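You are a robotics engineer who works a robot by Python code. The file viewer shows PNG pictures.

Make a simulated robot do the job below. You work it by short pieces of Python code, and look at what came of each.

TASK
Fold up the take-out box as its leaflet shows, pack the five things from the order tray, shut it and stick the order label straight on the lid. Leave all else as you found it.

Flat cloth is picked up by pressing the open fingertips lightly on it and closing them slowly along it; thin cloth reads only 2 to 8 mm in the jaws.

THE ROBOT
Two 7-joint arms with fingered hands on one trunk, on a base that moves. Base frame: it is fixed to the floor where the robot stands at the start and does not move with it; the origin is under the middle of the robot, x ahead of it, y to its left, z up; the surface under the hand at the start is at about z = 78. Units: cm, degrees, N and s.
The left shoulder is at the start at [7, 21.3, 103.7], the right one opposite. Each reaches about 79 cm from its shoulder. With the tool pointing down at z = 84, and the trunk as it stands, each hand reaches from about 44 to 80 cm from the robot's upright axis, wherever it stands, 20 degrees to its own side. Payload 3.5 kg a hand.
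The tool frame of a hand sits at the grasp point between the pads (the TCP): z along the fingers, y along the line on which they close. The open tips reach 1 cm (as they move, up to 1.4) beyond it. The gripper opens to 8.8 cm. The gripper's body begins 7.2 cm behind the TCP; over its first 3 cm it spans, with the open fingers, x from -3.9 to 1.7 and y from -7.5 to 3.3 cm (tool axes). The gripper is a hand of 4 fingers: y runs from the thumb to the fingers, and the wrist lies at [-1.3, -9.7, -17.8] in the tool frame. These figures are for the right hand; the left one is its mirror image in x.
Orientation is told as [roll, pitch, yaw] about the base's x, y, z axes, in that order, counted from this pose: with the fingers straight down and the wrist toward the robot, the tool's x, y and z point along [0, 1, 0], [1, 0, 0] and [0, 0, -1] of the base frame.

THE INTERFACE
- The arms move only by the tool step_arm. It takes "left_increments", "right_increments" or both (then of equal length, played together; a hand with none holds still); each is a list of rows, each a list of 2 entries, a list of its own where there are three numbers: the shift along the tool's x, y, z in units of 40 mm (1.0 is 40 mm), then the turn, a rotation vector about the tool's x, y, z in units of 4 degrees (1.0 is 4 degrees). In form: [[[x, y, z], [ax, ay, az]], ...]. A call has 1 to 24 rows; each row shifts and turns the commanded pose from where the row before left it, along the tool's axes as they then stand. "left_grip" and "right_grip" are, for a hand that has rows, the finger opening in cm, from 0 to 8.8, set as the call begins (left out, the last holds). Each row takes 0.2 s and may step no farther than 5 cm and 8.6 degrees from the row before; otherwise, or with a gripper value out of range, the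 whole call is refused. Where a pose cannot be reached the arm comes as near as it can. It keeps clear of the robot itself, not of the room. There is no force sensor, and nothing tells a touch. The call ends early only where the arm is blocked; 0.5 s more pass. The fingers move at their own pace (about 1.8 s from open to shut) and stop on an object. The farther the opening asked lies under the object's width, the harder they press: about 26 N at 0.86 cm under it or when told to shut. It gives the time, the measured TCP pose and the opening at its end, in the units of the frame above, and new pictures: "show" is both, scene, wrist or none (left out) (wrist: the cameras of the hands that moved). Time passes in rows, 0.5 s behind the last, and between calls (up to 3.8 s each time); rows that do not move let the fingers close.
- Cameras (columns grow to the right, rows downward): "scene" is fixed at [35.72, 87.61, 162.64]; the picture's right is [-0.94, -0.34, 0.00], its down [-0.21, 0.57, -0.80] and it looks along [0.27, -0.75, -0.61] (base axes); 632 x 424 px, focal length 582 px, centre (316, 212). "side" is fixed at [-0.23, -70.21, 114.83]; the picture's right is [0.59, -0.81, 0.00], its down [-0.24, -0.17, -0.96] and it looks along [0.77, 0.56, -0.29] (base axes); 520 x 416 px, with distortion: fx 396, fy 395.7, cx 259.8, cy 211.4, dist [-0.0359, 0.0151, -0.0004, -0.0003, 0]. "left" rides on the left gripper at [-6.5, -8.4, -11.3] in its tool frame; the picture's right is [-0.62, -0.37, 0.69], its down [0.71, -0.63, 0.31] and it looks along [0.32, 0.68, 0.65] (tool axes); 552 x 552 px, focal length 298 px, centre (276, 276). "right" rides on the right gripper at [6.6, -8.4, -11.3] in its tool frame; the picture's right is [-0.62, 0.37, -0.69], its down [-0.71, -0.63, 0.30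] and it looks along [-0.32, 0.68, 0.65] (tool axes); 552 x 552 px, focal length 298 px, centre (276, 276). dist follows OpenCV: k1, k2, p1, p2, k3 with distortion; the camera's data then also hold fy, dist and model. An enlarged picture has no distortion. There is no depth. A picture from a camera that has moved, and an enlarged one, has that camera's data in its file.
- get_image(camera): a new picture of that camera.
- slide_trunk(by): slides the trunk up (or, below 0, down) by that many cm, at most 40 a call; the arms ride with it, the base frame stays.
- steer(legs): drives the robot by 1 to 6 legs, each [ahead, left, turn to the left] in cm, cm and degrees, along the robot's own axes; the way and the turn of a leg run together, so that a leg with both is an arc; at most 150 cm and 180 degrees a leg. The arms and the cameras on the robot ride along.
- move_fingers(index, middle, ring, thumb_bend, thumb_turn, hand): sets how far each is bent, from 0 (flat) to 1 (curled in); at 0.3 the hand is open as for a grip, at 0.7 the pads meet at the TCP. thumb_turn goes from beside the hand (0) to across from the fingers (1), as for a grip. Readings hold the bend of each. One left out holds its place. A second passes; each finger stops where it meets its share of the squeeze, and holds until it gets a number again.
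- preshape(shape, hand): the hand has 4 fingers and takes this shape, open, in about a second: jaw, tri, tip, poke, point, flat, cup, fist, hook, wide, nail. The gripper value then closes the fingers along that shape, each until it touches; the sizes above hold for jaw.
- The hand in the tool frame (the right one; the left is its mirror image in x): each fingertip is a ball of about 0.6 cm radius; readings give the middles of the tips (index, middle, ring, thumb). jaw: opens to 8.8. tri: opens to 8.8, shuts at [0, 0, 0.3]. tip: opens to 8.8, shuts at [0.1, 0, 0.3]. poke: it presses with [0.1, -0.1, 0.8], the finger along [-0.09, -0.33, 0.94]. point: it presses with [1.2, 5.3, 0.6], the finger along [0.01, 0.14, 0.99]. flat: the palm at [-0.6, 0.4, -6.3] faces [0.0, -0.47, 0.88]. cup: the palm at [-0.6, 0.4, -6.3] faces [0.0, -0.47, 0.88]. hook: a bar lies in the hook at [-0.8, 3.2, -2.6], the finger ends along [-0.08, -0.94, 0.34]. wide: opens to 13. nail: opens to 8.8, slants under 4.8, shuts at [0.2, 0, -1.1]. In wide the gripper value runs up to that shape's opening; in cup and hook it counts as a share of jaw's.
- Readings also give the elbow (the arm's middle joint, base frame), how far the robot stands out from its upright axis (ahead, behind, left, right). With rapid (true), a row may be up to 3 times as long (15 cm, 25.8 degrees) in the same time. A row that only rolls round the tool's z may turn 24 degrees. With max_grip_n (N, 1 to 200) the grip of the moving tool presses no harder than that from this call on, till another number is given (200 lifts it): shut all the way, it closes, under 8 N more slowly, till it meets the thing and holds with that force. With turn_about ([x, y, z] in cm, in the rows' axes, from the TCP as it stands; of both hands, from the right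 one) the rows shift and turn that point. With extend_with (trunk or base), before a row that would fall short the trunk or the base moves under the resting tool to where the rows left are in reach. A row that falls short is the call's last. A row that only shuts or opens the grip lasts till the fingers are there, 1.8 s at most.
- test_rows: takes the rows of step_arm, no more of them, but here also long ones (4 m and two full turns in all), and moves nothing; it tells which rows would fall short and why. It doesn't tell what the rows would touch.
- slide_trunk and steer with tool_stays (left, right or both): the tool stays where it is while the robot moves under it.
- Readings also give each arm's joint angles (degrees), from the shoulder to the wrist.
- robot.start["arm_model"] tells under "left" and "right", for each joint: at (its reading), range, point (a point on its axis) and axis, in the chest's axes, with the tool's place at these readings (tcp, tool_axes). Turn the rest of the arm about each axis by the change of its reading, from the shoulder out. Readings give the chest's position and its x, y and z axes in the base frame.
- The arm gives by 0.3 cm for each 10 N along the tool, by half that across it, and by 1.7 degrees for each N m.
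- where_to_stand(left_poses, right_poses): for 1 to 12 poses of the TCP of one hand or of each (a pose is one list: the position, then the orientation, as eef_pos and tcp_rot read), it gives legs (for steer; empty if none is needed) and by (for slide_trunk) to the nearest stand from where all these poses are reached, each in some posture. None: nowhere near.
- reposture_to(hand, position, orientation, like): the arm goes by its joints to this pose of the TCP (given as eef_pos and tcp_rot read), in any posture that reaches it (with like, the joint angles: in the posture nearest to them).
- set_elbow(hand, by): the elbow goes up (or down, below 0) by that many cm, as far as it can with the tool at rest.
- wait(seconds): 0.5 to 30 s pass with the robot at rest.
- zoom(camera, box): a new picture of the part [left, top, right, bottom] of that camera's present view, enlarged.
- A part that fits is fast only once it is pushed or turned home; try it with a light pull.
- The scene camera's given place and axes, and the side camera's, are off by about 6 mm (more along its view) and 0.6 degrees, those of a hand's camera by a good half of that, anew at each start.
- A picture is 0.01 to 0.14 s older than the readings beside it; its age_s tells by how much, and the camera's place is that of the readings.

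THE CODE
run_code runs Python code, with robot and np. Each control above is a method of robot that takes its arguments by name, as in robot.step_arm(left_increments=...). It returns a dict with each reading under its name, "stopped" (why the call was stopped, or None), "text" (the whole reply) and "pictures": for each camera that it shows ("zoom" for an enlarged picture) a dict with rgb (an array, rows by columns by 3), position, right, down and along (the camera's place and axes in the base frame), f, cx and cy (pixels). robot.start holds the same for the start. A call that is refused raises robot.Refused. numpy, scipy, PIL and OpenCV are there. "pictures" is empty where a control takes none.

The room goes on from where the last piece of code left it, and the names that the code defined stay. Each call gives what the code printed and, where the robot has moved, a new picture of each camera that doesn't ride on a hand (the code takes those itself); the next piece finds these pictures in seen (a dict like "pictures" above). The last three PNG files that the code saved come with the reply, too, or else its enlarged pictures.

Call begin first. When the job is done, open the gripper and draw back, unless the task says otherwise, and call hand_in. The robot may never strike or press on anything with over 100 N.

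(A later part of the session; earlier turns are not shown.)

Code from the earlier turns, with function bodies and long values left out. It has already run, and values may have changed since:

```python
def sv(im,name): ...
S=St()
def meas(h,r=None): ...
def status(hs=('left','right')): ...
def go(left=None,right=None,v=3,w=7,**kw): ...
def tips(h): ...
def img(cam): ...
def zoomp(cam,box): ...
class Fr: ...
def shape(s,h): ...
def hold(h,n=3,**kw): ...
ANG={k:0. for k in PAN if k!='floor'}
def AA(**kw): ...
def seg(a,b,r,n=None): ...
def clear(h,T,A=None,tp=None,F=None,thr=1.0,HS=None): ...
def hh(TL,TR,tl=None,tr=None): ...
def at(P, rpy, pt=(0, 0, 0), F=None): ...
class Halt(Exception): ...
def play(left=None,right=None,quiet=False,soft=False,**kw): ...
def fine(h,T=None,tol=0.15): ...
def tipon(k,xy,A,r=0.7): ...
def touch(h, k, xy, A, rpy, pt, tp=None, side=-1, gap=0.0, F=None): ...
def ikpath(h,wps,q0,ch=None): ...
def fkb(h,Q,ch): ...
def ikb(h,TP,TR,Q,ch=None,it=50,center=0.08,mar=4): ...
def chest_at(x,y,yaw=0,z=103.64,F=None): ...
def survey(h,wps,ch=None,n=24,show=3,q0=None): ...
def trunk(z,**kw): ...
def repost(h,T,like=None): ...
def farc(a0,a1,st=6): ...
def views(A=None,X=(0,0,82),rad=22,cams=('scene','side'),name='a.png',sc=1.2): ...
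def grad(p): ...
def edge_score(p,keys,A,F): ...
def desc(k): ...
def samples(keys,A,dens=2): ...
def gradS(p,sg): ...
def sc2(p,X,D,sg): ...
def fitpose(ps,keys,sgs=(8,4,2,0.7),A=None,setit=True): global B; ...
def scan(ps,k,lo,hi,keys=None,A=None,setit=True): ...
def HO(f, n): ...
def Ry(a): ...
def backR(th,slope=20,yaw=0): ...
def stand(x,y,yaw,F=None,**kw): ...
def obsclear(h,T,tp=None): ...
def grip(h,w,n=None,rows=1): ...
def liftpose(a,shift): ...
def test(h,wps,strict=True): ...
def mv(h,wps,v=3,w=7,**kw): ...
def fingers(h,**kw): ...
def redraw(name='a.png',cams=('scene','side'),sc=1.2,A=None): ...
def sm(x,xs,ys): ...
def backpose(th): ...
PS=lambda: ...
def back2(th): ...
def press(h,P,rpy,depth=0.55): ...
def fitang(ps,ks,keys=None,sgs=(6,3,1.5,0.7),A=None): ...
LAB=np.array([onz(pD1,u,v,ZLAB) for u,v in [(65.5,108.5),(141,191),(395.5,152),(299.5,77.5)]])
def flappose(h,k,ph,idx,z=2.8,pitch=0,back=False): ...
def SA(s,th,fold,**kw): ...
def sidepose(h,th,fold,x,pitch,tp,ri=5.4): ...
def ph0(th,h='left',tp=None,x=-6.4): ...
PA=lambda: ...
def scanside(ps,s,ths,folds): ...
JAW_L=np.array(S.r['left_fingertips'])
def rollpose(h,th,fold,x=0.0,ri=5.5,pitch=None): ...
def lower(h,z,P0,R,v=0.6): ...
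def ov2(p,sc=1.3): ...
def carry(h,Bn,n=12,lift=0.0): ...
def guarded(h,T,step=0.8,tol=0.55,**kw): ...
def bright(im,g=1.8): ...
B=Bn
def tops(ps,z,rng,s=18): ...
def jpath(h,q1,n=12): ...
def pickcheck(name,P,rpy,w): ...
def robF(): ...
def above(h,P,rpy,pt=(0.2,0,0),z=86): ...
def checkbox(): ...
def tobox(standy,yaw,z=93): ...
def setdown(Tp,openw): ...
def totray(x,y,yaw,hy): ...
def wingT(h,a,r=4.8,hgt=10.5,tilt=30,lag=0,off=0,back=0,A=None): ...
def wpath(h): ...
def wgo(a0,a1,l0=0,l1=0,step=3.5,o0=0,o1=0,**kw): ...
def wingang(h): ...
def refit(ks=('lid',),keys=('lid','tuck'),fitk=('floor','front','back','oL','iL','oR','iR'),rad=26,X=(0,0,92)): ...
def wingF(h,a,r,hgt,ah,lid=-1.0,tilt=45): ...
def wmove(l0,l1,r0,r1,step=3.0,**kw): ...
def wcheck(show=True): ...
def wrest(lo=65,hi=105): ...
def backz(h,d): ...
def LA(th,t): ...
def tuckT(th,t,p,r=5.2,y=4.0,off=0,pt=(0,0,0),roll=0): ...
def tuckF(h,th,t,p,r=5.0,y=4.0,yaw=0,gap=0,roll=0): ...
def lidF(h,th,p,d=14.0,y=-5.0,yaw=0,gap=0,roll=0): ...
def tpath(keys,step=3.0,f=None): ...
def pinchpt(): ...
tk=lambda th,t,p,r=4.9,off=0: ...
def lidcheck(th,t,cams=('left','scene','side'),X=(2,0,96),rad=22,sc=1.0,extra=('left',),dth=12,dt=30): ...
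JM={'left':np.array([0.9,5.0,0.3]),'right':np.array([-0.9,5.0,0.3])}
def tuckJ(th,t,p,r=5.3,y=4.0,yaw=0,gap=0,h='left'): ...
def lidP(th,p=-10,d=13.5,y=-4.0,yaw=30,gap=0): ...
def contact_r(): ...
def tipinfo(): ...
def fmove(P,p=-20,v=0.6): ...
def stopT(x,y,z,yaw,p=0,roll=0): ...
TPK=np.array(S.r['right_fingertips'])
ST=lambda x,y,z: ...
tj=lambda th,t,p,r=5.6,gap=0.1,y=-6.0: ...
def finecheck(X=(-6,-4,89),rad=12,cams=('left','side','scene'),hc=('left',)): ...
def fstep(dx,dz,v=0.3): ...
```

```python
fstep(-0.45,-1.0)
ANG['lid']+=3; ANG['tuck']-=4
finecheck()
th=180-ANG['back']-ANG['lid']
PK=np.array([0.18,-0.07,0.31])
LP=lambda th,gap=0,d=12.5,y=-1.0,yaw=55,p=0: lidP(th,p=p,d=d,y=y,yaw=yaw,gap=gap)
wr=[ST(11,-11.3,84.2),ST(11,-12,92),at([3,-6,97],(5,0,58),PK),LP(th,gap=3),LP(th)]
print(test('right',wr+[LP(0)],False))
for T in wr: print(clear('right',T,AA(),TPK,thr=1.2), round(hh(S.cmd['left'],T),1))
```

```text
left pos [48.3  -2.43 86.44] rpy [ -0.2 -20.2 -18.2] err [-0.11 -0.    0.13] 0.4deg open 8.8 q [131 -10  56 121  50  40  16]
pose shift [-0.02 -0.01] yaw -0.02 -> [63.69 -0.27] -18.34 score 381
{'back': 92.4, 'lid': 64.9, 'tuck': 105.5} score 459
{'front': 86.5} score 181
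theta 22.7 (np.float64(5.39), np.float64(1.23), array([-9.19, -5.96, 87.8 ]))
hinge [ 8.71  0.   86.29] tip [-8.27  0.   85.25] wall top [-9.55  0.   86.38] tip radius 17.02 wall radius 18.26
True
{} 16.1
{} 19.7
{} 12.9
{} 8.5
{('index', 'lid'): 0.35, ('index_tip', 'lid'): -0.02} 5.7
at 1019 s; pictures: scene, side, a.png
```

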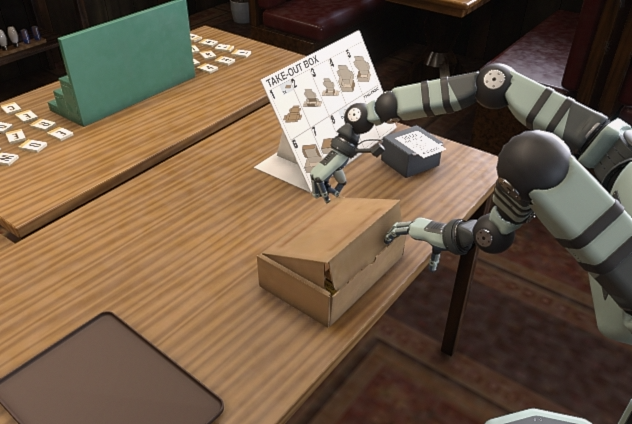

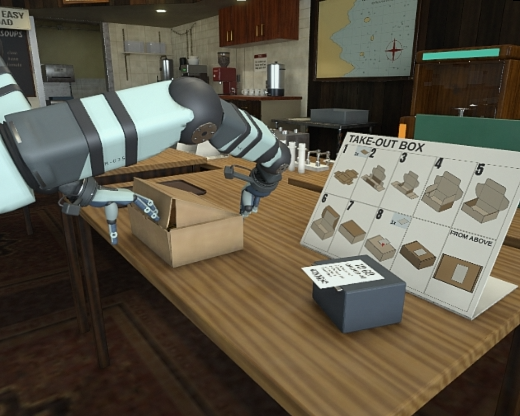

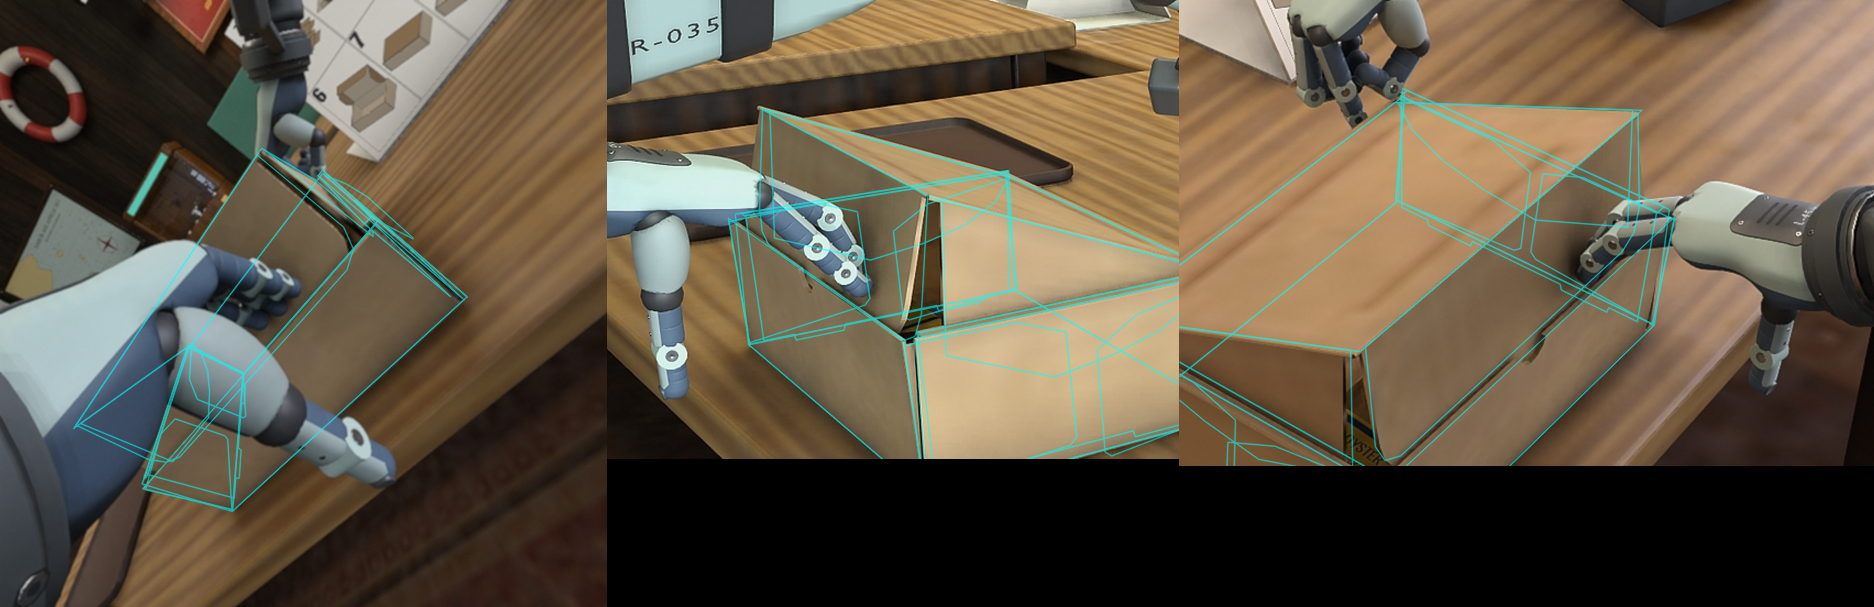

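```python
ANG['tuck']=98; ANG['front']=87.3
mv('right',wr[:1],v=1.0); mv('right',wr[1:4],v=2.2); fine('right')
guarded('right',LP(th,gap=0.05),step=0.8)
T=S.cmd['left']; d=B.w([-3,0,2.5])-B.w([0,0,0])
mv('left',[(T[0]+d,T[1])],v=1.0)
play(right=[LP(x) for x in np.linspace(th,10,12)[1:]])
hold('right',2)
ANG['lid']=180-ANG['back']-10; ANG['tuck']=92
def lidonly(X=(-4,0,86),rad=15,cams=('left','side','scene'),hc=('left',)):
    views(False,(0,0,86),19); ps=PS()+[img(c) for c in hc]
    fitpose(ps,['floor','oL','oR'],(3,1.5,0.8))
    fitang(ps,['back','lid'],keys=['lid'],sgs=(4,2,1,0.7))
    print('theta %.1f'%(180-ANG['back']-ANG['lid']))
    views(None,X,rad=rad,cams=cams,name='a.png',sc=1.1)
lidonly()
```

```text
right pos [ 70.74 -14.6   84.55] rpy [15.2 -0.2 43.6] err [-0.06 -0.01  0.1 ] 0.3deg open 0.0 q [108  28  34  51   4 -48 -55]
right pos [62.15 -0.86 95.15] rpy [-0.1  0.  36.8] err [-0.05  0.02  0.33] 0.2deg open 0.0 q [138  18  38  93  24 -17 -38]
right pos [60.99 -0.53 91.91] rpy [ 0.  -0.1 36.8] err [-0.13 -0.01 -0.19] 0.2deg open 0.0 q [136  18  37  97  23 -11 -37]
left pos [45.46 -1.55 88.62] rpy [ -0.2 -20.  -18.2] err [-0.1  -0.06 -0.19] 0.3deg open 8.73 q [136  -9  61 128  56  37  23]
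right pos [60.08 -0.26 89.15] rpy [ 0.   0.  36.8] err [-0.15 -0.04 -0.29] 0.1deg open 0.0 q [133  18  37 100  22  -6 -36]
pose shift [0.08 0.09] yaw -0.32 -> [63.79 -0.21] -18.66 score 367
{'back': 91.7, 'lid': 89.5} score 182
theta -1.2
at 1032 s; pictures: scene, side, a.png
```

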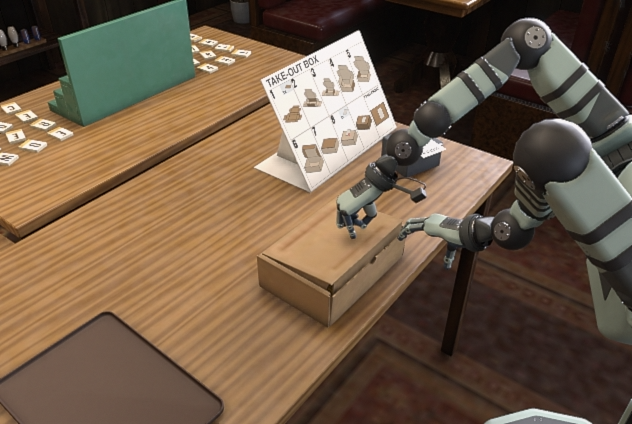

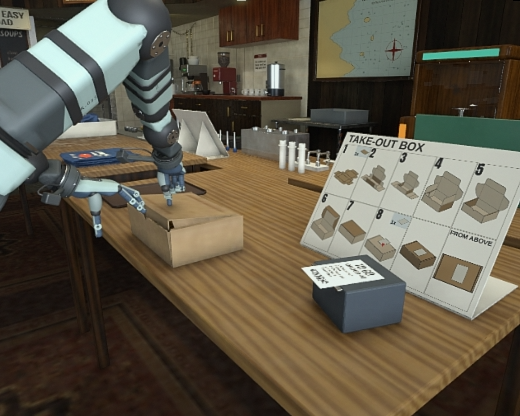

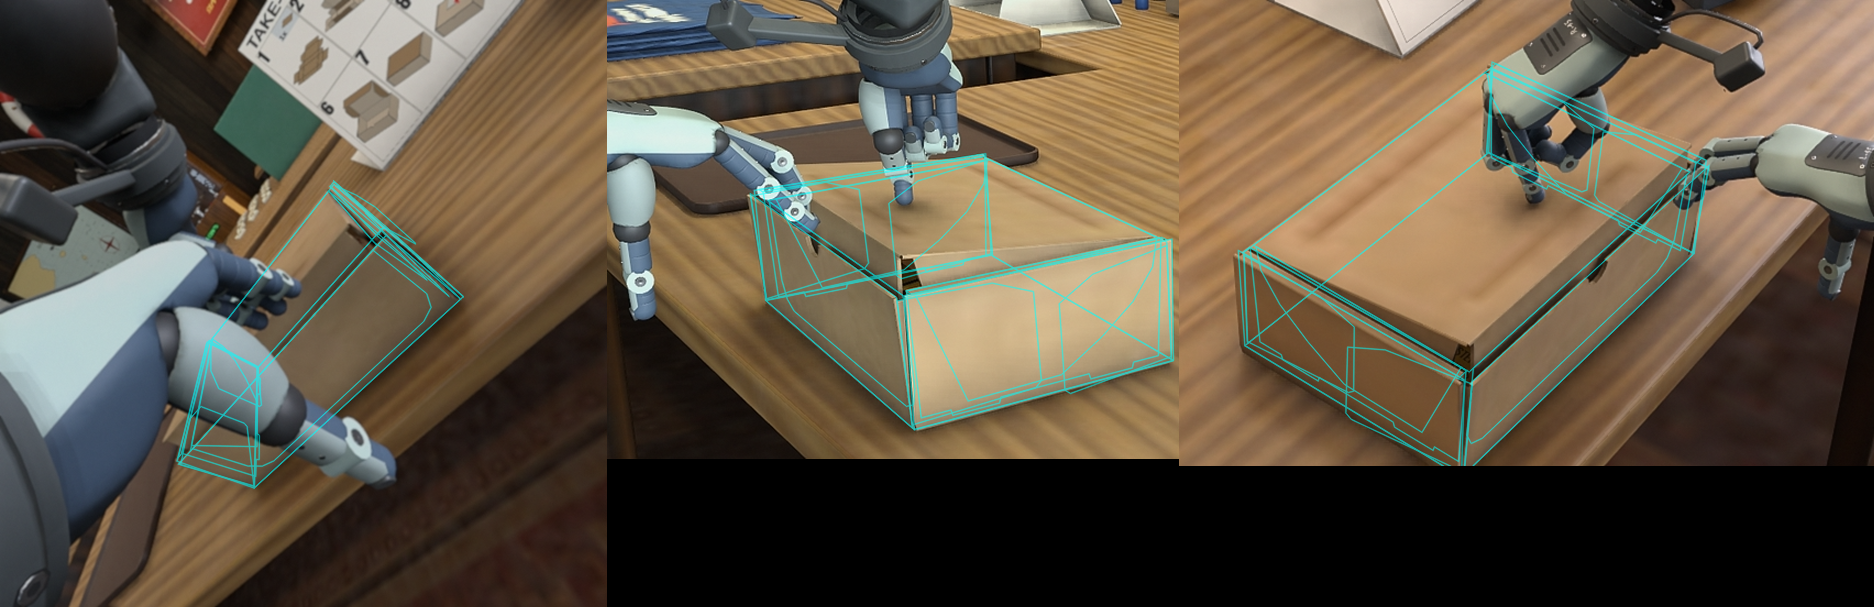

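```python
ANG['back']=92.0
for x in (7,4,2,0.5,-0.5,-1.5):
    play(right=[LP(x)]*2,quiet=True)
    m=meas('right'); print(x,'tip z %.2f'%B.l(tips('right')[0])[2],'err',(m[0]-S.cmd['right'][0]).round(2),S.r['right_fingertips'][0])
ANG['lid']=180-ANG['back']-0; ANG['tuck']=88
views(False,(-4,0,86),rad=15,cams=('left','side','scene'),name='a.png',sc=1.1)
```

```text
7 tip z 88.19 err [-0.12  0.07 -0.39] [0.17, -0.13, 0.22]
4 tip z 87.69 err [-0.37  0.1  -0.19] [0.04, 0.33, 0.28]
2 tip z 87.29 err [-0.25  0.13 -0.24] [0.17, 0.15, 0.19]
0.5 tip z 86.92 err [-0.27  0.05 -0.29] [0.17, 0.0, 0.18]
-0.5 tip z 86.94 err [-0.14  0.15 -0.06] [0.17, 0.0, 0.18]
-1.5 tip z 86.86 err [-0.05  0.23  0.04] [0.35, -0.42, 0.14]
at 1037 s; pictures: scene, side, a.png
```

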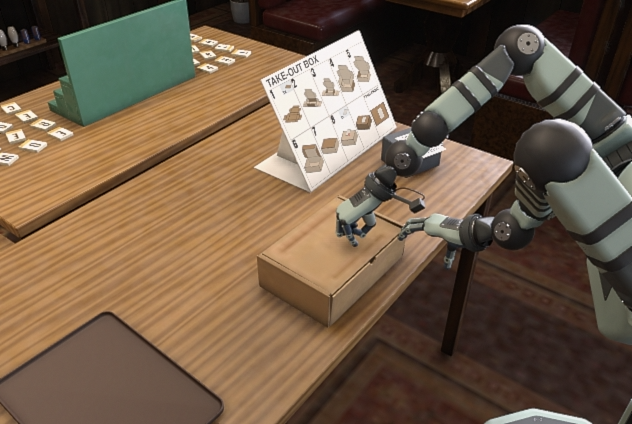

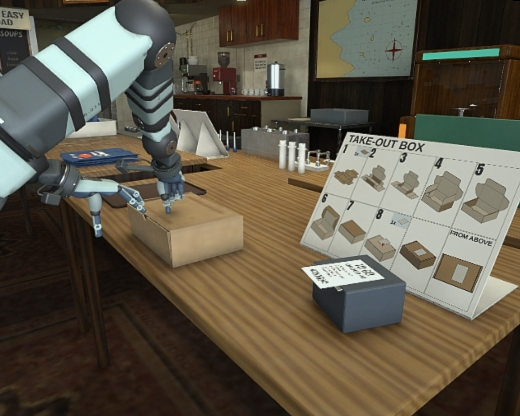

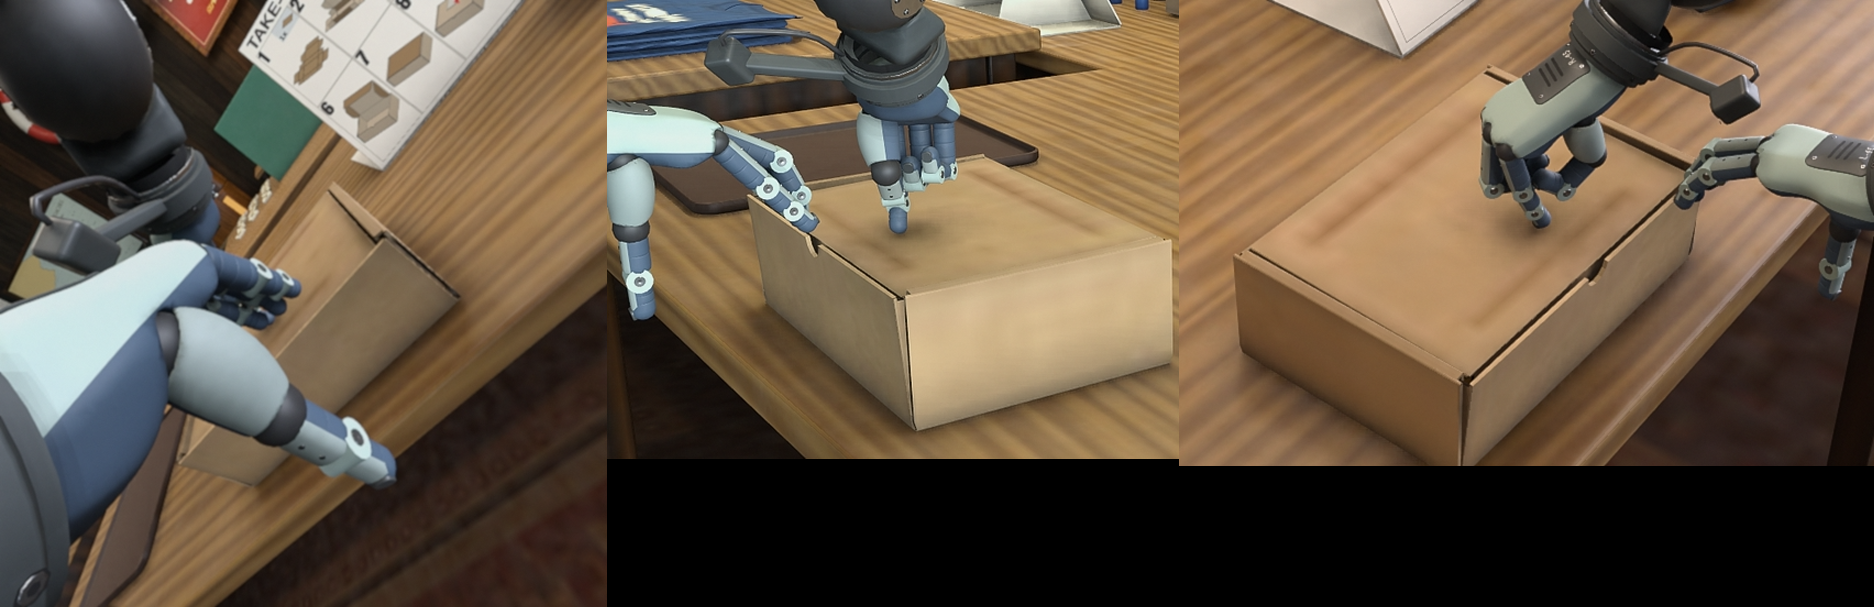

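```python
z0=zoomp('side',[115,165,255,275]); 
T=S.cmd['right']
mv('right',[(T[0]+[0,0,1.5],T[1])],v=0.4); mv('right',[(T[0]+[0,0,8],T[1])],v=2)
T=S.cmd['left']; d=B.w([-2,10,9])-B.w([0,0,0])
mv('left',[(T[0]+[0,0,4],T[1]),(T[0]+d,T[1])],v=2)
robot.wait(seconds=5)
z1=zoomp('side',[115,165,255,275]); z2=zoomp('scene',[245,190,420,335])
sv(np.hstack([z0['rgb'],z1['rgb']]),'a.png'); sv(z2['rgb'],'b.png')
```

```text
right pos [59.85 -0.05 88.17] rpy [ 0.1  0.  36.3] err [-0.24  0.01 -0.29] 0.1deg open 0.0 q [132  18  38 100  23  -4 -36]
right pos [59.96 -0.06 94.79] rpy [ 0.1  0.  36.3] err [-0.13  0.   -0.17] 0.1deg open 0.0 q [139  18  39  98  26 -13 -35]
left pos [46.74  8.73 97.4 ] rpy [ -0.2 -20.1 -18.2] err [-0.13  0.1  -0.41] 0.3deg open 8.73 q [145  24  61 137  48  26  -3]
at 1047 s; pictures: scene, side, a.png, b.png
```

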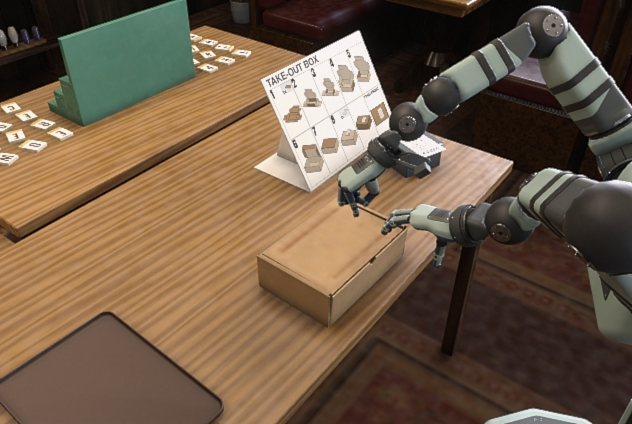

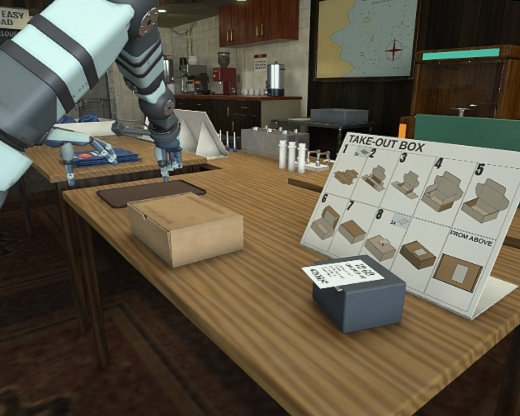

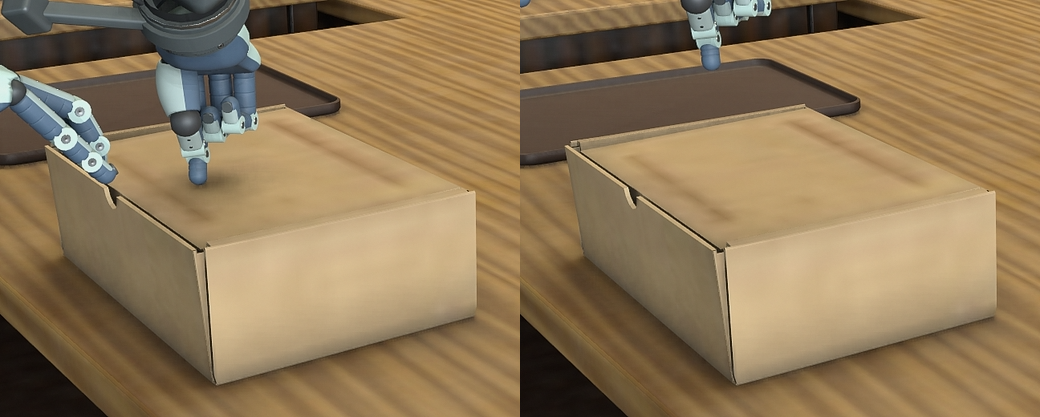

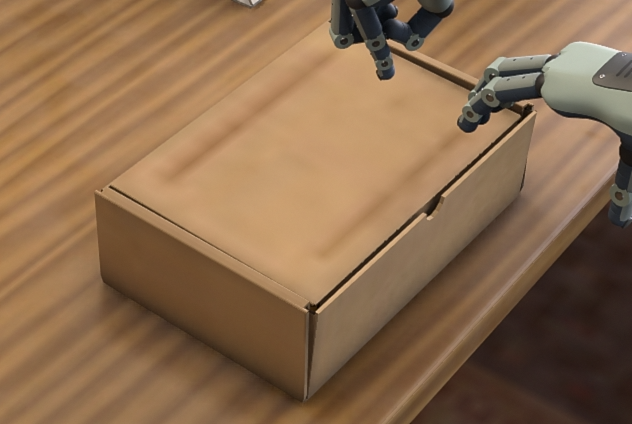

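```python
ANG['lid']=180-ANG['back']+0.5
views(False,(0,0,84),19); ps=PS()+[img('left'),img('right')]
fitpose(ps,['floor','oL','oR'],(3,1.5,0.8))
scan(ps,'front',80,93,['front'])
views(None,(-9,-12,83),rad=7,cams=('side',),name='a.png',sc=1.3)
views(None,(-9,12,83),rad=7,cams=('scene',),name='b.png',sc=1.3)
sv(np.hstack([ps[2]['rgb'],ps[3]['rgb']]),'c.png')
print(B.o,B.yaw)
```

```text
pose shift [0.02 0.06] yaw 0.21 -> [63.83 -0.16] -18.45 score 409
front = 88.0 score 323 (next 186 at 82.5, median 273)
[63.83 -0.16  0.  ] -18.44804993982789
at 1047 s; pictures: a.png, b.png, c.png
```

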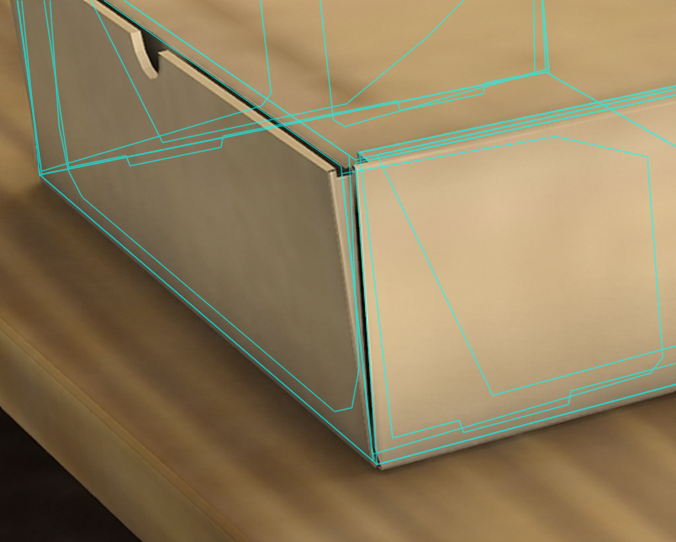

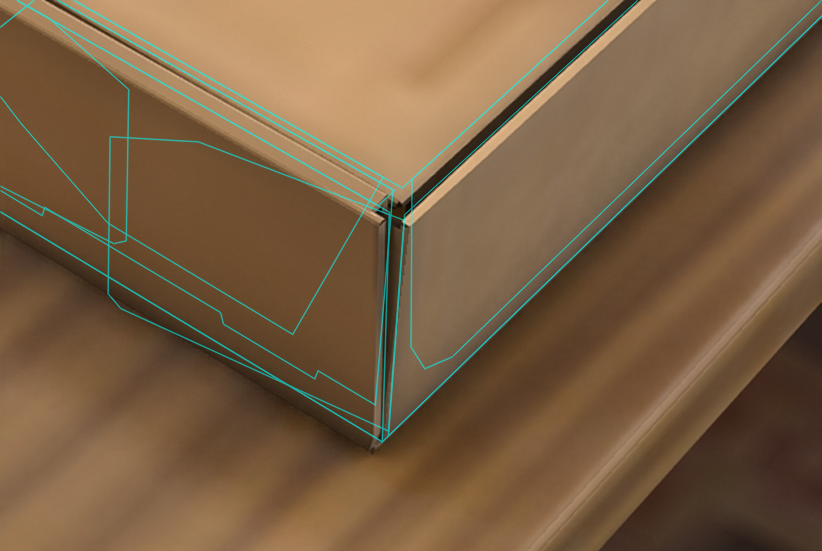

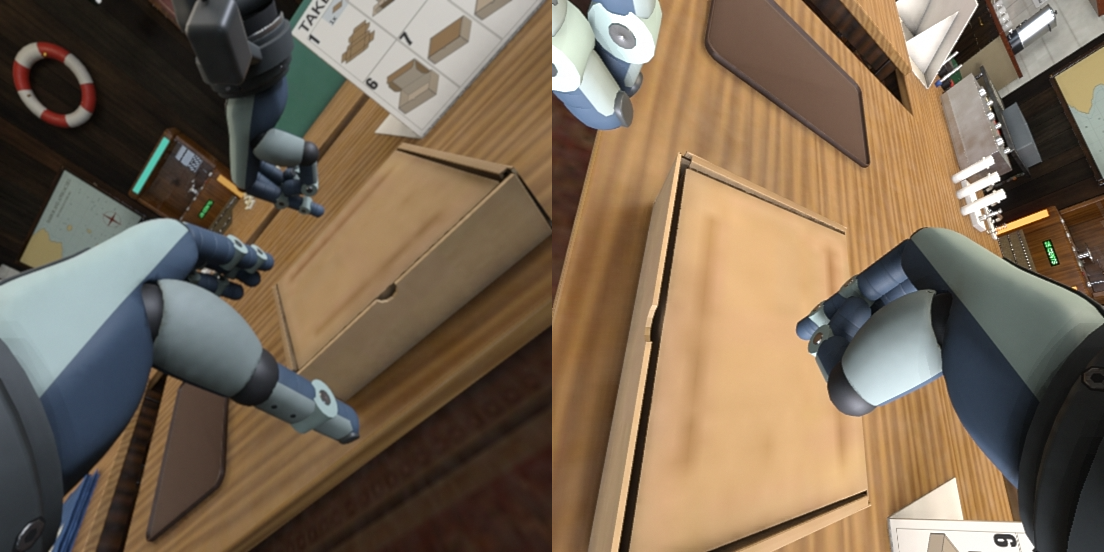

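```python
ANG['front']=86
wr=[ST(11,-4,93),ST(11,-4,84.6)]
FW=lambda x,z,y=-4.5: at([x,y,z],(0,-20,0),JM['left'])
wl=[FW(-13,92),FW(-12,84.6)]
print(test('right',wr+[ST(9.6,-4,84.6)],False),test('left',wl+[FW(-9.4,84.6)],False))
print(clear('right',ST(9.6,-4,84.6),AA(),TPK,thr=1.2),clear('left',FW(-10.3,84.6),AA(),JAW_L,thr=1.5),hh(FW(-9.4,84.6),ST(9.6,-4,84.6)))
mv('right',wr[:1],v=2.2); mv('right',wr[1:],v=1.5); fine('right'); guarded('right',ST(9.65,-4,84.6),step=0.5)
mv('left',wl[:1],v=2.2); mv('left',wl[1:],v=1.5); fine('left')
views(False,(-9,-10,83),rad=8,cams=('side',),name='a.png',sc=1.2)
for x in (-10.6,-10.1,-9.7,-9.4):
    play(left=[FW(x,84.6)]*2,quiet=True)
    print(x,B.l(tips('left')[1]).round(2),B.l(tips('right')[0]).round(2))
views(False,(-9,-10,83),rad=8,cams=('side',),name='b.png',sc=1.2)
```

```text
True True
{('index', 'back'): 0.3, ('index_tip', 'back'): 0.07, ('index', 'lid'): 0.88, ('index_tip', 'lid'): 1.19} {('index', 'front'): 0.17, ('index_tip', 'front'): 0.18, ('middle', 'front'): -0.08, ('middle_tip', 'front'): 0.21, ('ring', 'front'): 0.11, ('ring_tip', 'front'): 0.23, ('index', 'lid'): 1.21, ('middle', 'lid'): 0.94, ('ring', 'lid'): 1.17, ('index', 'tuck'): 1.12, ('index_tip', 'tuck'): 1.06, ('middle', 'tuck'): 0.94, ('middle_tip', 'tuck'): 1.08, ('ring', 'tuck'): 1.15, ('ring_tip', 'tuck'): 1.13} 14.6
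right pos [73.16 -7.38 92.83] rpy [14.9  0.  43.7] err [-0.07  0.19 -0.42] 0.2deg open 0.0 q [110  16  36  36   8 -58 -48]
right pos [73.13 -7.59 84.49] rpy [15.   0.  43.6] err [-0.1  -0.02 -0.36] 0.0deg open 0.0 q [102  17  37  39   4 -50 -50]
right pos [72.03 -7.2  84.67] rpy [14.9  0.1 43.7] err [ 0.08 -0.05 -0.18] 0.2deg open 0.0 q [105  19  36  46   4 -46 -50]
left pos [44.99  0.15 90.39] rpy [ -0.2 -20.1 -18.6] err [-0.25 -0.2  -0.18] 0.3deg open 8.73 q [138  -3  62 132  55  36  21]
left pos [46.14 -0.03 82.92] rpy [ -0.2 -20.1 -18.6] err [-0.05 -0.06 -0.25] 0.3deg open 8.73 q [126 -11  53 127  53  48  21]
-10.6 [-10.52  -4.46  84.66] [ 9.72 -3.88 84.53]
-10.1 [-10.1   -4.41  84.57] [ 9.7  -3.91 84.56]
-9.7 [-9.69 -4.46 84.5 ] [ 9.7  -3.9  84.56]
-9.4 [-9.42 -4.57 84.42] [ 9.73 -3.86 84.74]
at 1062 s; pictures: scene, side, a.png, b.png
```

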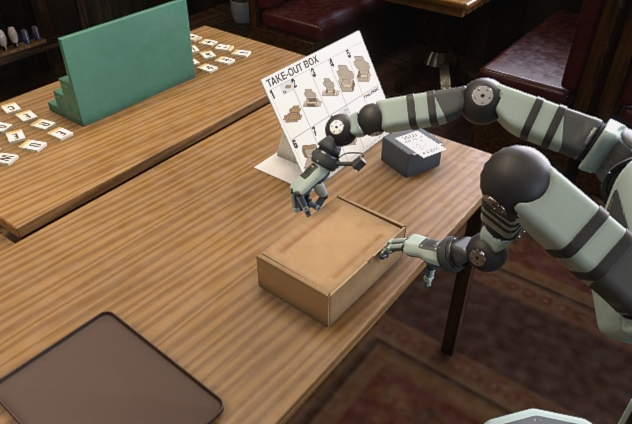

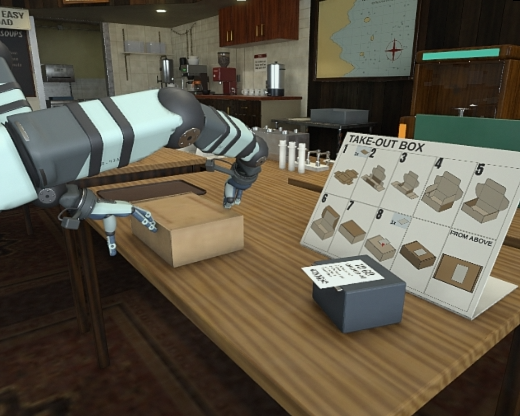

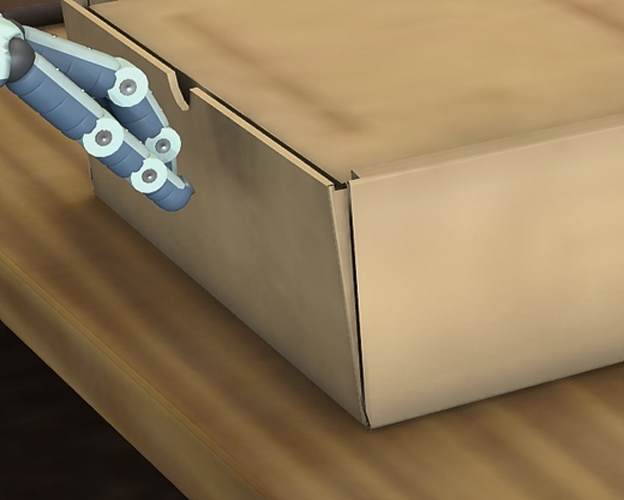

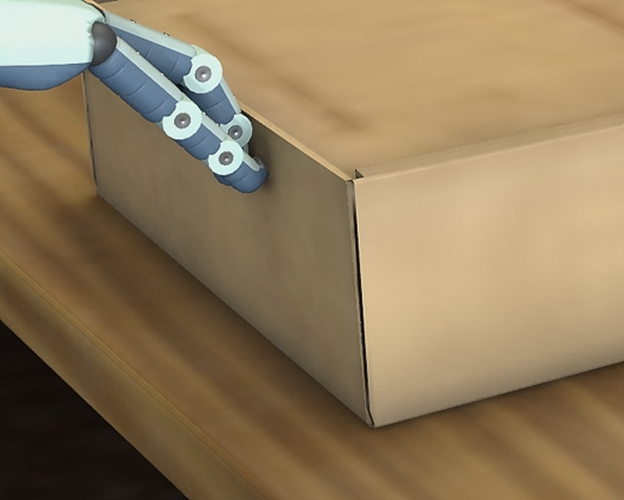

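```python
mv('left',[FW(-11.5,84.6)],v=0.6); mv('left',[FW(-13,93),FW(-12,99,y=6)],v=2.2)
mv('right',[ST(11,-4,84.6)],v=0.8); mv('right',[ST(10.5,-6,95),at([-2,-22,100],(0,0,35),PK)],v=2.2)
robot.wait(seconds=4)
views(False,(-9,-10,83),rad=8,cams=('side',),name='b.png',sc=1.2)
z2=zoomp('scene',[245,190,420,335]); sv(z2['rgb'],'c.png')
```

```text
left pos [46.62 -0.2  83.18] rpy [  0.2 -20.  -18.6] err [-0.04 -0.07  0.01] 0.2deg open 8.8 q [126 -10  53 126  52  48  20]
left pos [49.67 10.07 97.38] rpy [  0.1 -20.  -18.6] err [ 0.16  0.08 -0.19] 0.2deg open 8.8 q [143  28  58 132  44  25 -13]
right pos [73.1  -7.51 84.73] rpy [15.   0.  43.6] err [-0.13  0.06 -0.12] 0.0deg open 0.0 q [102  17  36  38   4 -51 -49]
right pos [ 55.15 -20.44 100.21] rpy [ 0.  -0.1 16.8] err [ 0.06  0.11 -0.1 ] 0.3deg open 0.0 q [167  43  22 114  40 -15 -39]
at 1074 s; pictures: scene, side, b.png, c.png
```

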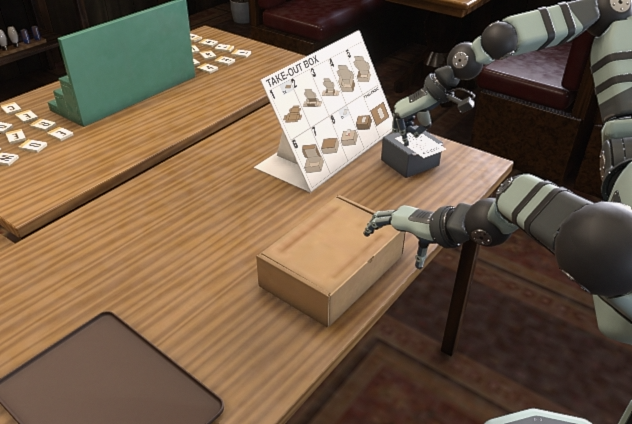

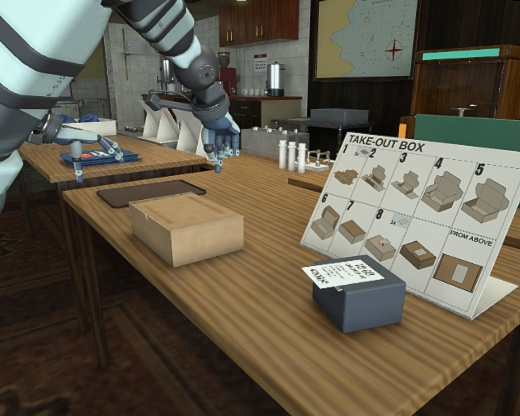

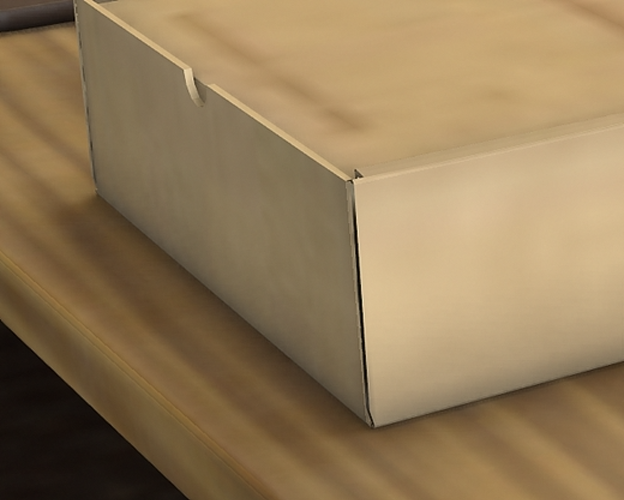

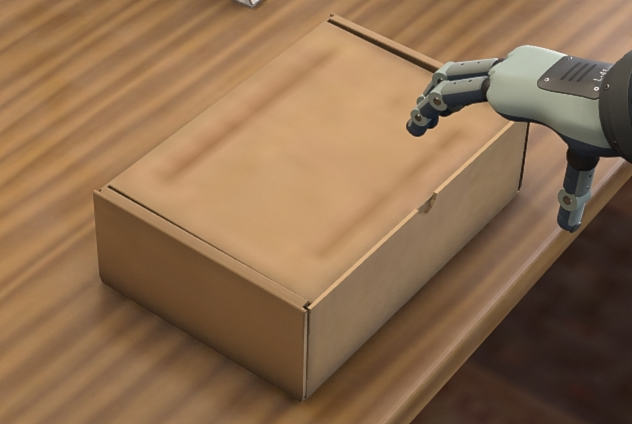

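```python
a=zoomp('side',[290,245,420,345]); b=zoomp('side',[355,222,495,300]); c=zoomp('scene',[375,115,455,180]); d=img('right')
sv(np.hstack([np.array(a['rgb']),np.array(c['rgb'])[:a['rgb'].shape[0]]]) if c['rgb'].shape[0]>=a['rgb'].shape[0] else a['rgb'],'a.png'); sv(b['rgb'],'b.png'); sv(d['rgb'],'c.png')
print(a['rgb'].shape,c['rgb'].shape, LAB)
```

```text
(417, 520, 3) (424, 632, 3) [[ 53.76 -39.75  85.32]
 [ 49.06 -45.89  85.32]
 [ 58.16 -52.79  85.32]
 [ 62.87 -46.72  85.32]]
at 1074 s; pictures: a.png, b.png, c.png
```

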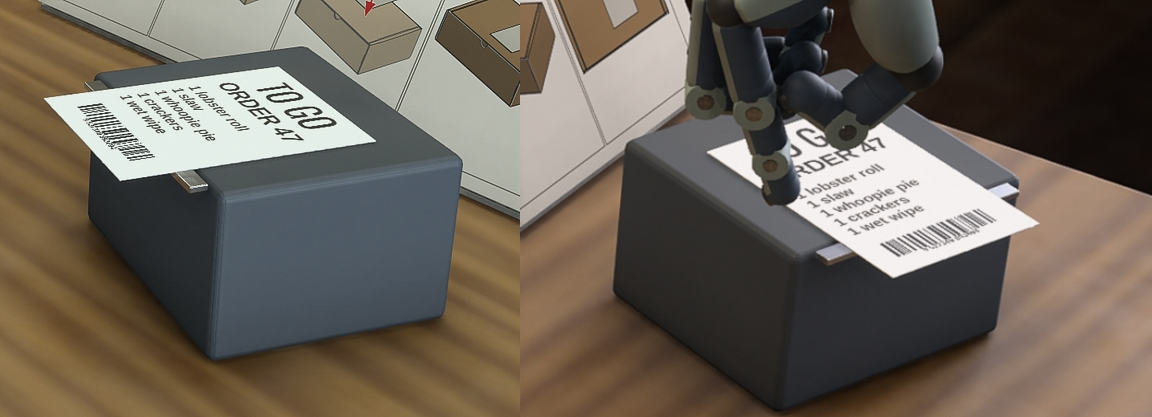

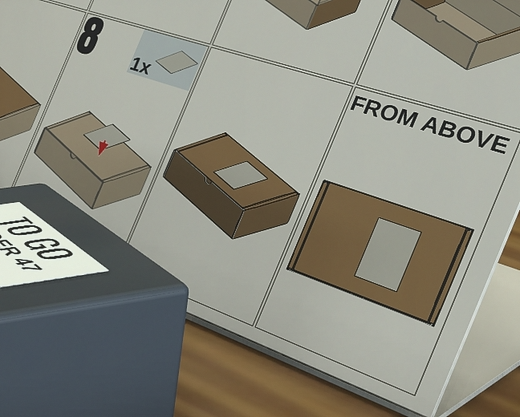

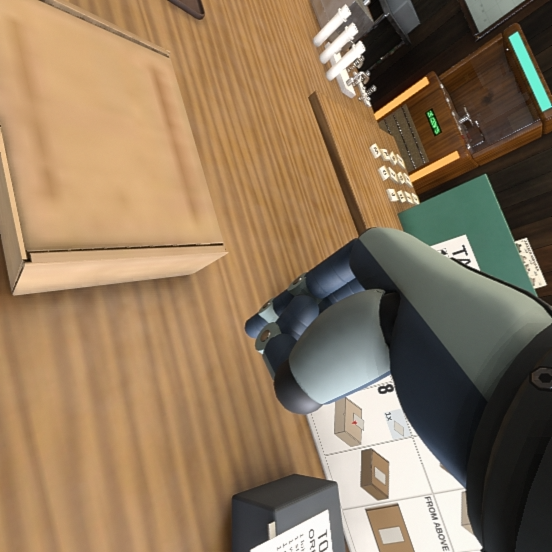

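```python
import cv2
b=zoomp('side',[425,245,492,298]); im=b['rgb']; print(im.shape); sv(cv2.resize(im,None,fx=2,fy=2,interpolation=cv2.INTER_CUBIC),'b.png'); S.leaf=b
```

```text
(417, 520, 3)
at 1074 s; pictures: b.png
```

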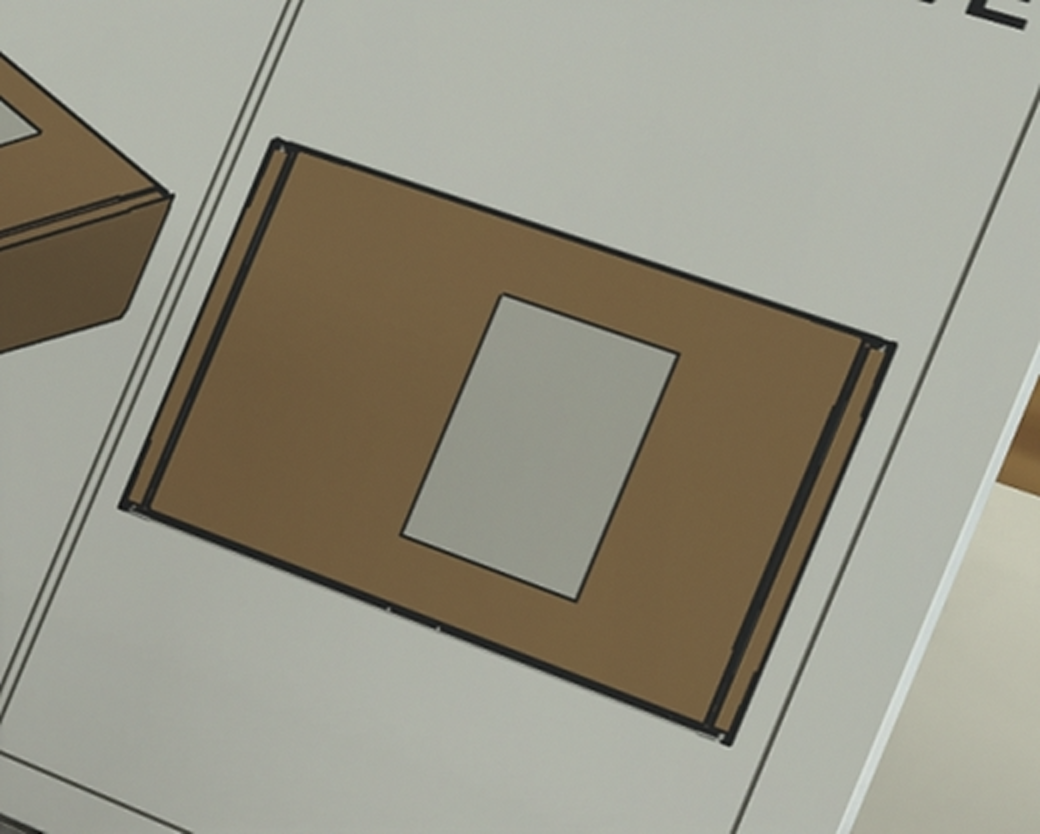

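```python
src=np.float32([[275,138],[897,344],[731,746],[118,507]])
dst=np.float32([[9.15,13.45],[9.15,-13.45],[-9.15,-13.45],[-9.15,13.45]])
Hm=cv2.getPerspectiveTransform(src,dst)
lab=np.float32([[502,294],[680,353],[577,601],[401,535]])
q=cv2.perspectiveTransform(lab[None],Hm)[0]; print(q.round(2), q.mean(0).round(2))
print('notch',cv2.perspectiveTransform(np.float32([[[389,609],[438,628]]]),Hm)[0].round(2))
print('lid corners',cv2.perspectiveTransform(np.float32([[[298,153],[862,343],[706,723],[152,509]]]),Hm)[0].round(2))
b2=zoomp('side',[362,228,442,282]); sv(cv2.resize(b2['rgb'],None,fx=2,fy=2,interpolation=cv2.INTER_CUBIC),'b.png')
```

```text
[[ 5.74  1.81]
 [ 5.81 -5.8 ]
 [-5.76 -5.81]
 [-5.78  1.8 ]] [ 0. -2.]
notch [[-9.    1.07]
 [-9.   -1.08]]
lid corners [[  8.83  12.25]
 [  8.72 -12.2 ]
 [ -8.63 -12.24]
 [ -8.68  12.03]]
at 1074 s; pictures: b.png
```

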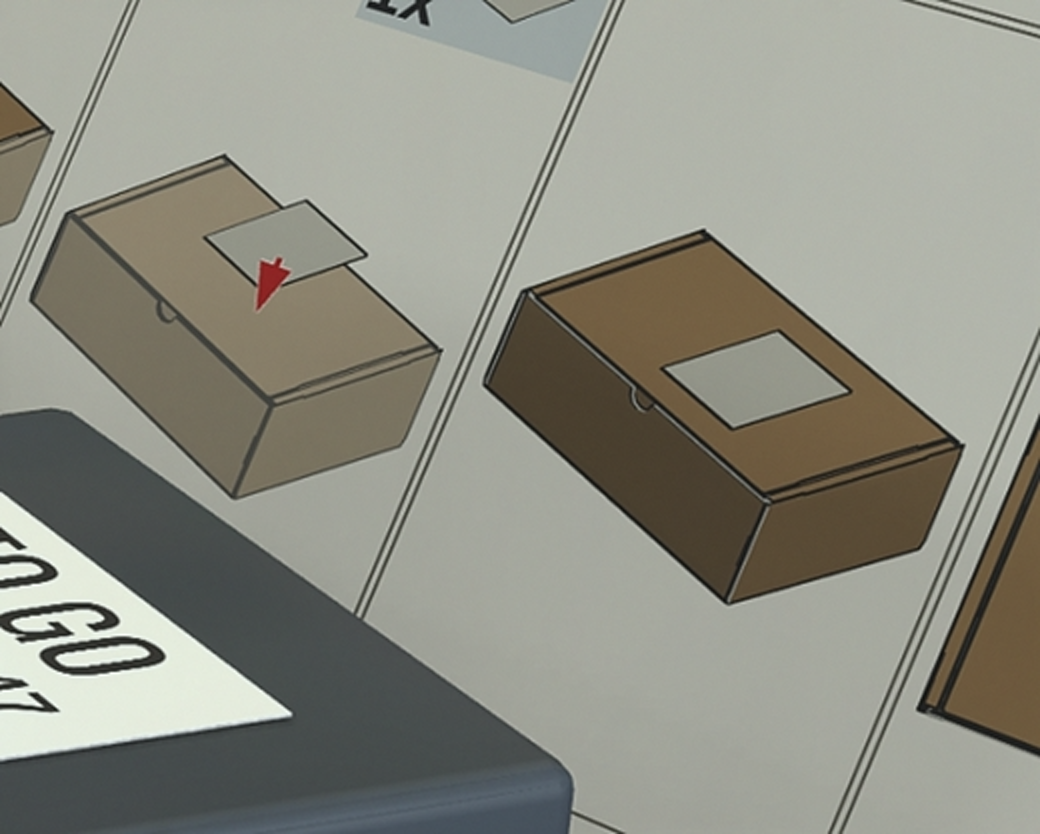

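```python
c=LAB.mean(0); ax=(LAB[2]+LAB[3]-LAB[0]-LAB[1])/2
LF=Fr(c[0],c[1],np.degrees(np.arctan2(ax[1],ax[0]))); print(LF.o,LF.yaw,np.linalg.norm(ax))
ZL=85.55
def labT(x,z,p=-62,y=0,yaw=0,F=None): return at([x,y,z],(0,p,yaw),(0,0,0.3),F or LF)
wr=[labT(-10,ZL+3),labT(-4.3,ZL),labT(-4.0,ZL+4),labT(-5,ZL+10)]
for st,zc in (((-62,18,0),100),((-66,18,0),100),((-66,12,0),96),((-64,24,0),103),((-60,12,10),100)):
    print('pick',st,zc); survey('right',wr,chest_at(*st,zc,F=LF),show=1)
wr=[labT(-4,96,y=-1.9,F=B),labT(-4,89,y=-1.9,F=B),labT(-10,90,y=-1.9,F=B)]
PKL=np.array([-0.18,-0.07,0.31])
PL=lambda x,y,z,yaw=-55,p=0: at([x,y,z],(0,p,yaw),PKL)
wl=[PL(4.5,5,95),PL(4.8,-1.9,87),PL(-4.8,-5,87),PL(-4.8,1.5,87)]
for st,zc in (((-60,14,-10),100),((-62,12,-15),100),((-62,16,-20),102),((-60,8,-15),100),((-64,10,-20),100)):
    print('place',st,zc); survey('right',wr,chest_at(*st,zc),show=1); survey('left',wl,chest_at(*st,zc),show=1)
```

```text
[ 55.96 -46.29   0.  ] -37.288424817215294 11.440879908202715
pick (-62, 18, 0) 100
err 0.0 marg 8 [110  40  51 136  63 106   3] [134  23  35 129  61  86  21] elbow [-29. -55. 107.] [-29. -48. 118.] 
pick (-66, 18, 0) 100
err 0.0 marg 16 [122  25  33 128  51  98  12] [139   0  15 120  47  77  35] elbow [-30. -48. 112.] [-29. -36. 121.] 
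pick (-66, 12, 0) 96
err 0.0 marg 16 [111  33  61 128  53  95 -13] [135  18  43 118  54  74   8] elbow [-33. -57. 104.] [-33. -50. 115.] 
pick (-64, 24, 0) 103
err 0.0 marg 17 [  41   63   99  127  -67   34 -149] [  60   64   97  123  -49   45 -133] elbow [-43. -52.  91.] [-41. -54.  96.] 
pick (-60, 12, 10) 100
err 4.5 marg 4 [ 16  32 120 132 -80  18 167] [ 32  29 130 134 -79  46 157] elbow [-35. -52.  75.] [-28. -53.  79.] [4.5 0.8 0.  2.3]
place (-60, 14, -10) 100
err 0.0 marg 11 [132   9  43 122  58  80  20] [111  26  56 133  53 101  -6] elbow [-34. -15. 118.] [-32. -23. 109.] 
err 0.0 marg 15 [124   3  47  51  30 -43 -58] [124  11  57  84  34 -15 -49] elbow [-24.  29. 115.] [-24.  33. 115.] 
place (-62, 12, -15) 100
err 0.0 marg 19 [128  10  40 114  -4  76 -40] [129  -2  26 125 -12  93 -31] elbow [-38. -20. 116.] [-36. -14. 117.] 
err 0.0 marg 26 [122  13  54  51  43 -39 -70] [120  23  64  87  43 -11 -57] elbow [-24.  29. 114.] [-23.  33. 113.] 
place (-62, 16, -20) 102
err 0.0 marg 12 [  77   27   84  108  -45   52 -128] [  69   28   73  116  -72   47 -150] elbow [-41. -26.  96.] [-43. -26.  92.] 
err 0.0 marg 29 [119  17  61  54  49 -30 -73] [115  25  68  87  47  -5 -57] elbow [-21.  31. 115.] [-20.  34. 113.] 
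place (-60, 8, -15) 100
err 0.0 marg 17 [120  12  54 116   7  82 -44] [120   5  44 126   3  98 -36] elbow [-34. -25. 113.] [-33. -22. 113.] 
err 0.0 marg 38 [128  23  53  66  41 -34 -69] [125  31  60  98  41  -9 -56] elbow [-23.  30. 116.] [-22.  33. 114.] 
place (-64, 10, -20) 100
err 0.0 marg 18 [120   5  49 103  -5  71 -48] [123  -5  33 115 -19  87 -44] elbow [-40. -22. 113.] [-39. -17. 114.] 
err 0.0 marg 37 [124  22  53  53  46 -38 -75] [121  33  62  90  45 -11 -61] elbow [-24.  28. 114.] [-23.  33. 112.]
at 1074 s; pictures: none, as the robot has not moved
```

```python
stand(-68,18,0,F=LF)
shape('tri','right'); shape('poke','left')
RF=robF()
TL=at([47,24,106],(0,0,-15),F=RF); TR=labT(-15,ZL+15,p=-35)
print(test('left',[TL],False),test('right',[TR],False))
go(left=TL,right=TR,v=3,w=6)
trunk(100)
grip('right',2.6,8)
wr=[labT(-13,ZL+5),labT(-10,ZL+3),labT(-4.3,ZL),labT(-4.0,ZL+4),labT(-5,ZL+10)]
print(test('right',wr,False)); status(); print(S.r['right_fingertips'],S.r['left_fingertips'])
```

```text
base [ 12.75   9.64 -37.9 ] None []
True True
left pos [ 64.59  -0.33 105.86] rpy [  0.    0.1 -53.1] err [ 0.01 -0.04 -0.14] 0.2deg open 0.0 q [156  52  56 111  67 -18 -44]
right pos [ 43.67 -37.04 100.65] rpy [  0.  -34.8 -37.3] err [-0.22  0.06 -0.15] 0.2deg open 8.18 q [150  36  42 134  49  42  -5]
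chest [12.93, 9.42, 100.22] None []
right opening 2.67 [[0.69, 1.76, 0.36], [-0.8, 1.8, 0.32], [-2.07, -0.59, -4.59], [0.07, -1.88, 0.19]]
True
left pos [ 64.56  -0.24 100.51] rpy [  0.1   0.  -52.9] err [-0.05 -0.04  0.  ] 0.0deg open 0.0 q [156  52  57 112  67 -18 -44]
right pos [ 43.77 -37.19  95.41] rpy [  0.  -34.8 -37.3] err [ 0.01 -0.14 -0.01] 0.0deg open 2.67 q [150  37  42 134  50  43  -5]
[[0.69, 1.76, 0.36], [-0.8, 1.8, 0.32], [-2.07, -0.59, -4.59], [0.07, -1.88, 0.19]] [[-0.23, 0.1, 0.31], [0.83, -0.37, -3.87], [2.08, -0.55, -4.52], [-0.52, -0.26, -3.45]]
at 1089 s; pictures: scene, side
```

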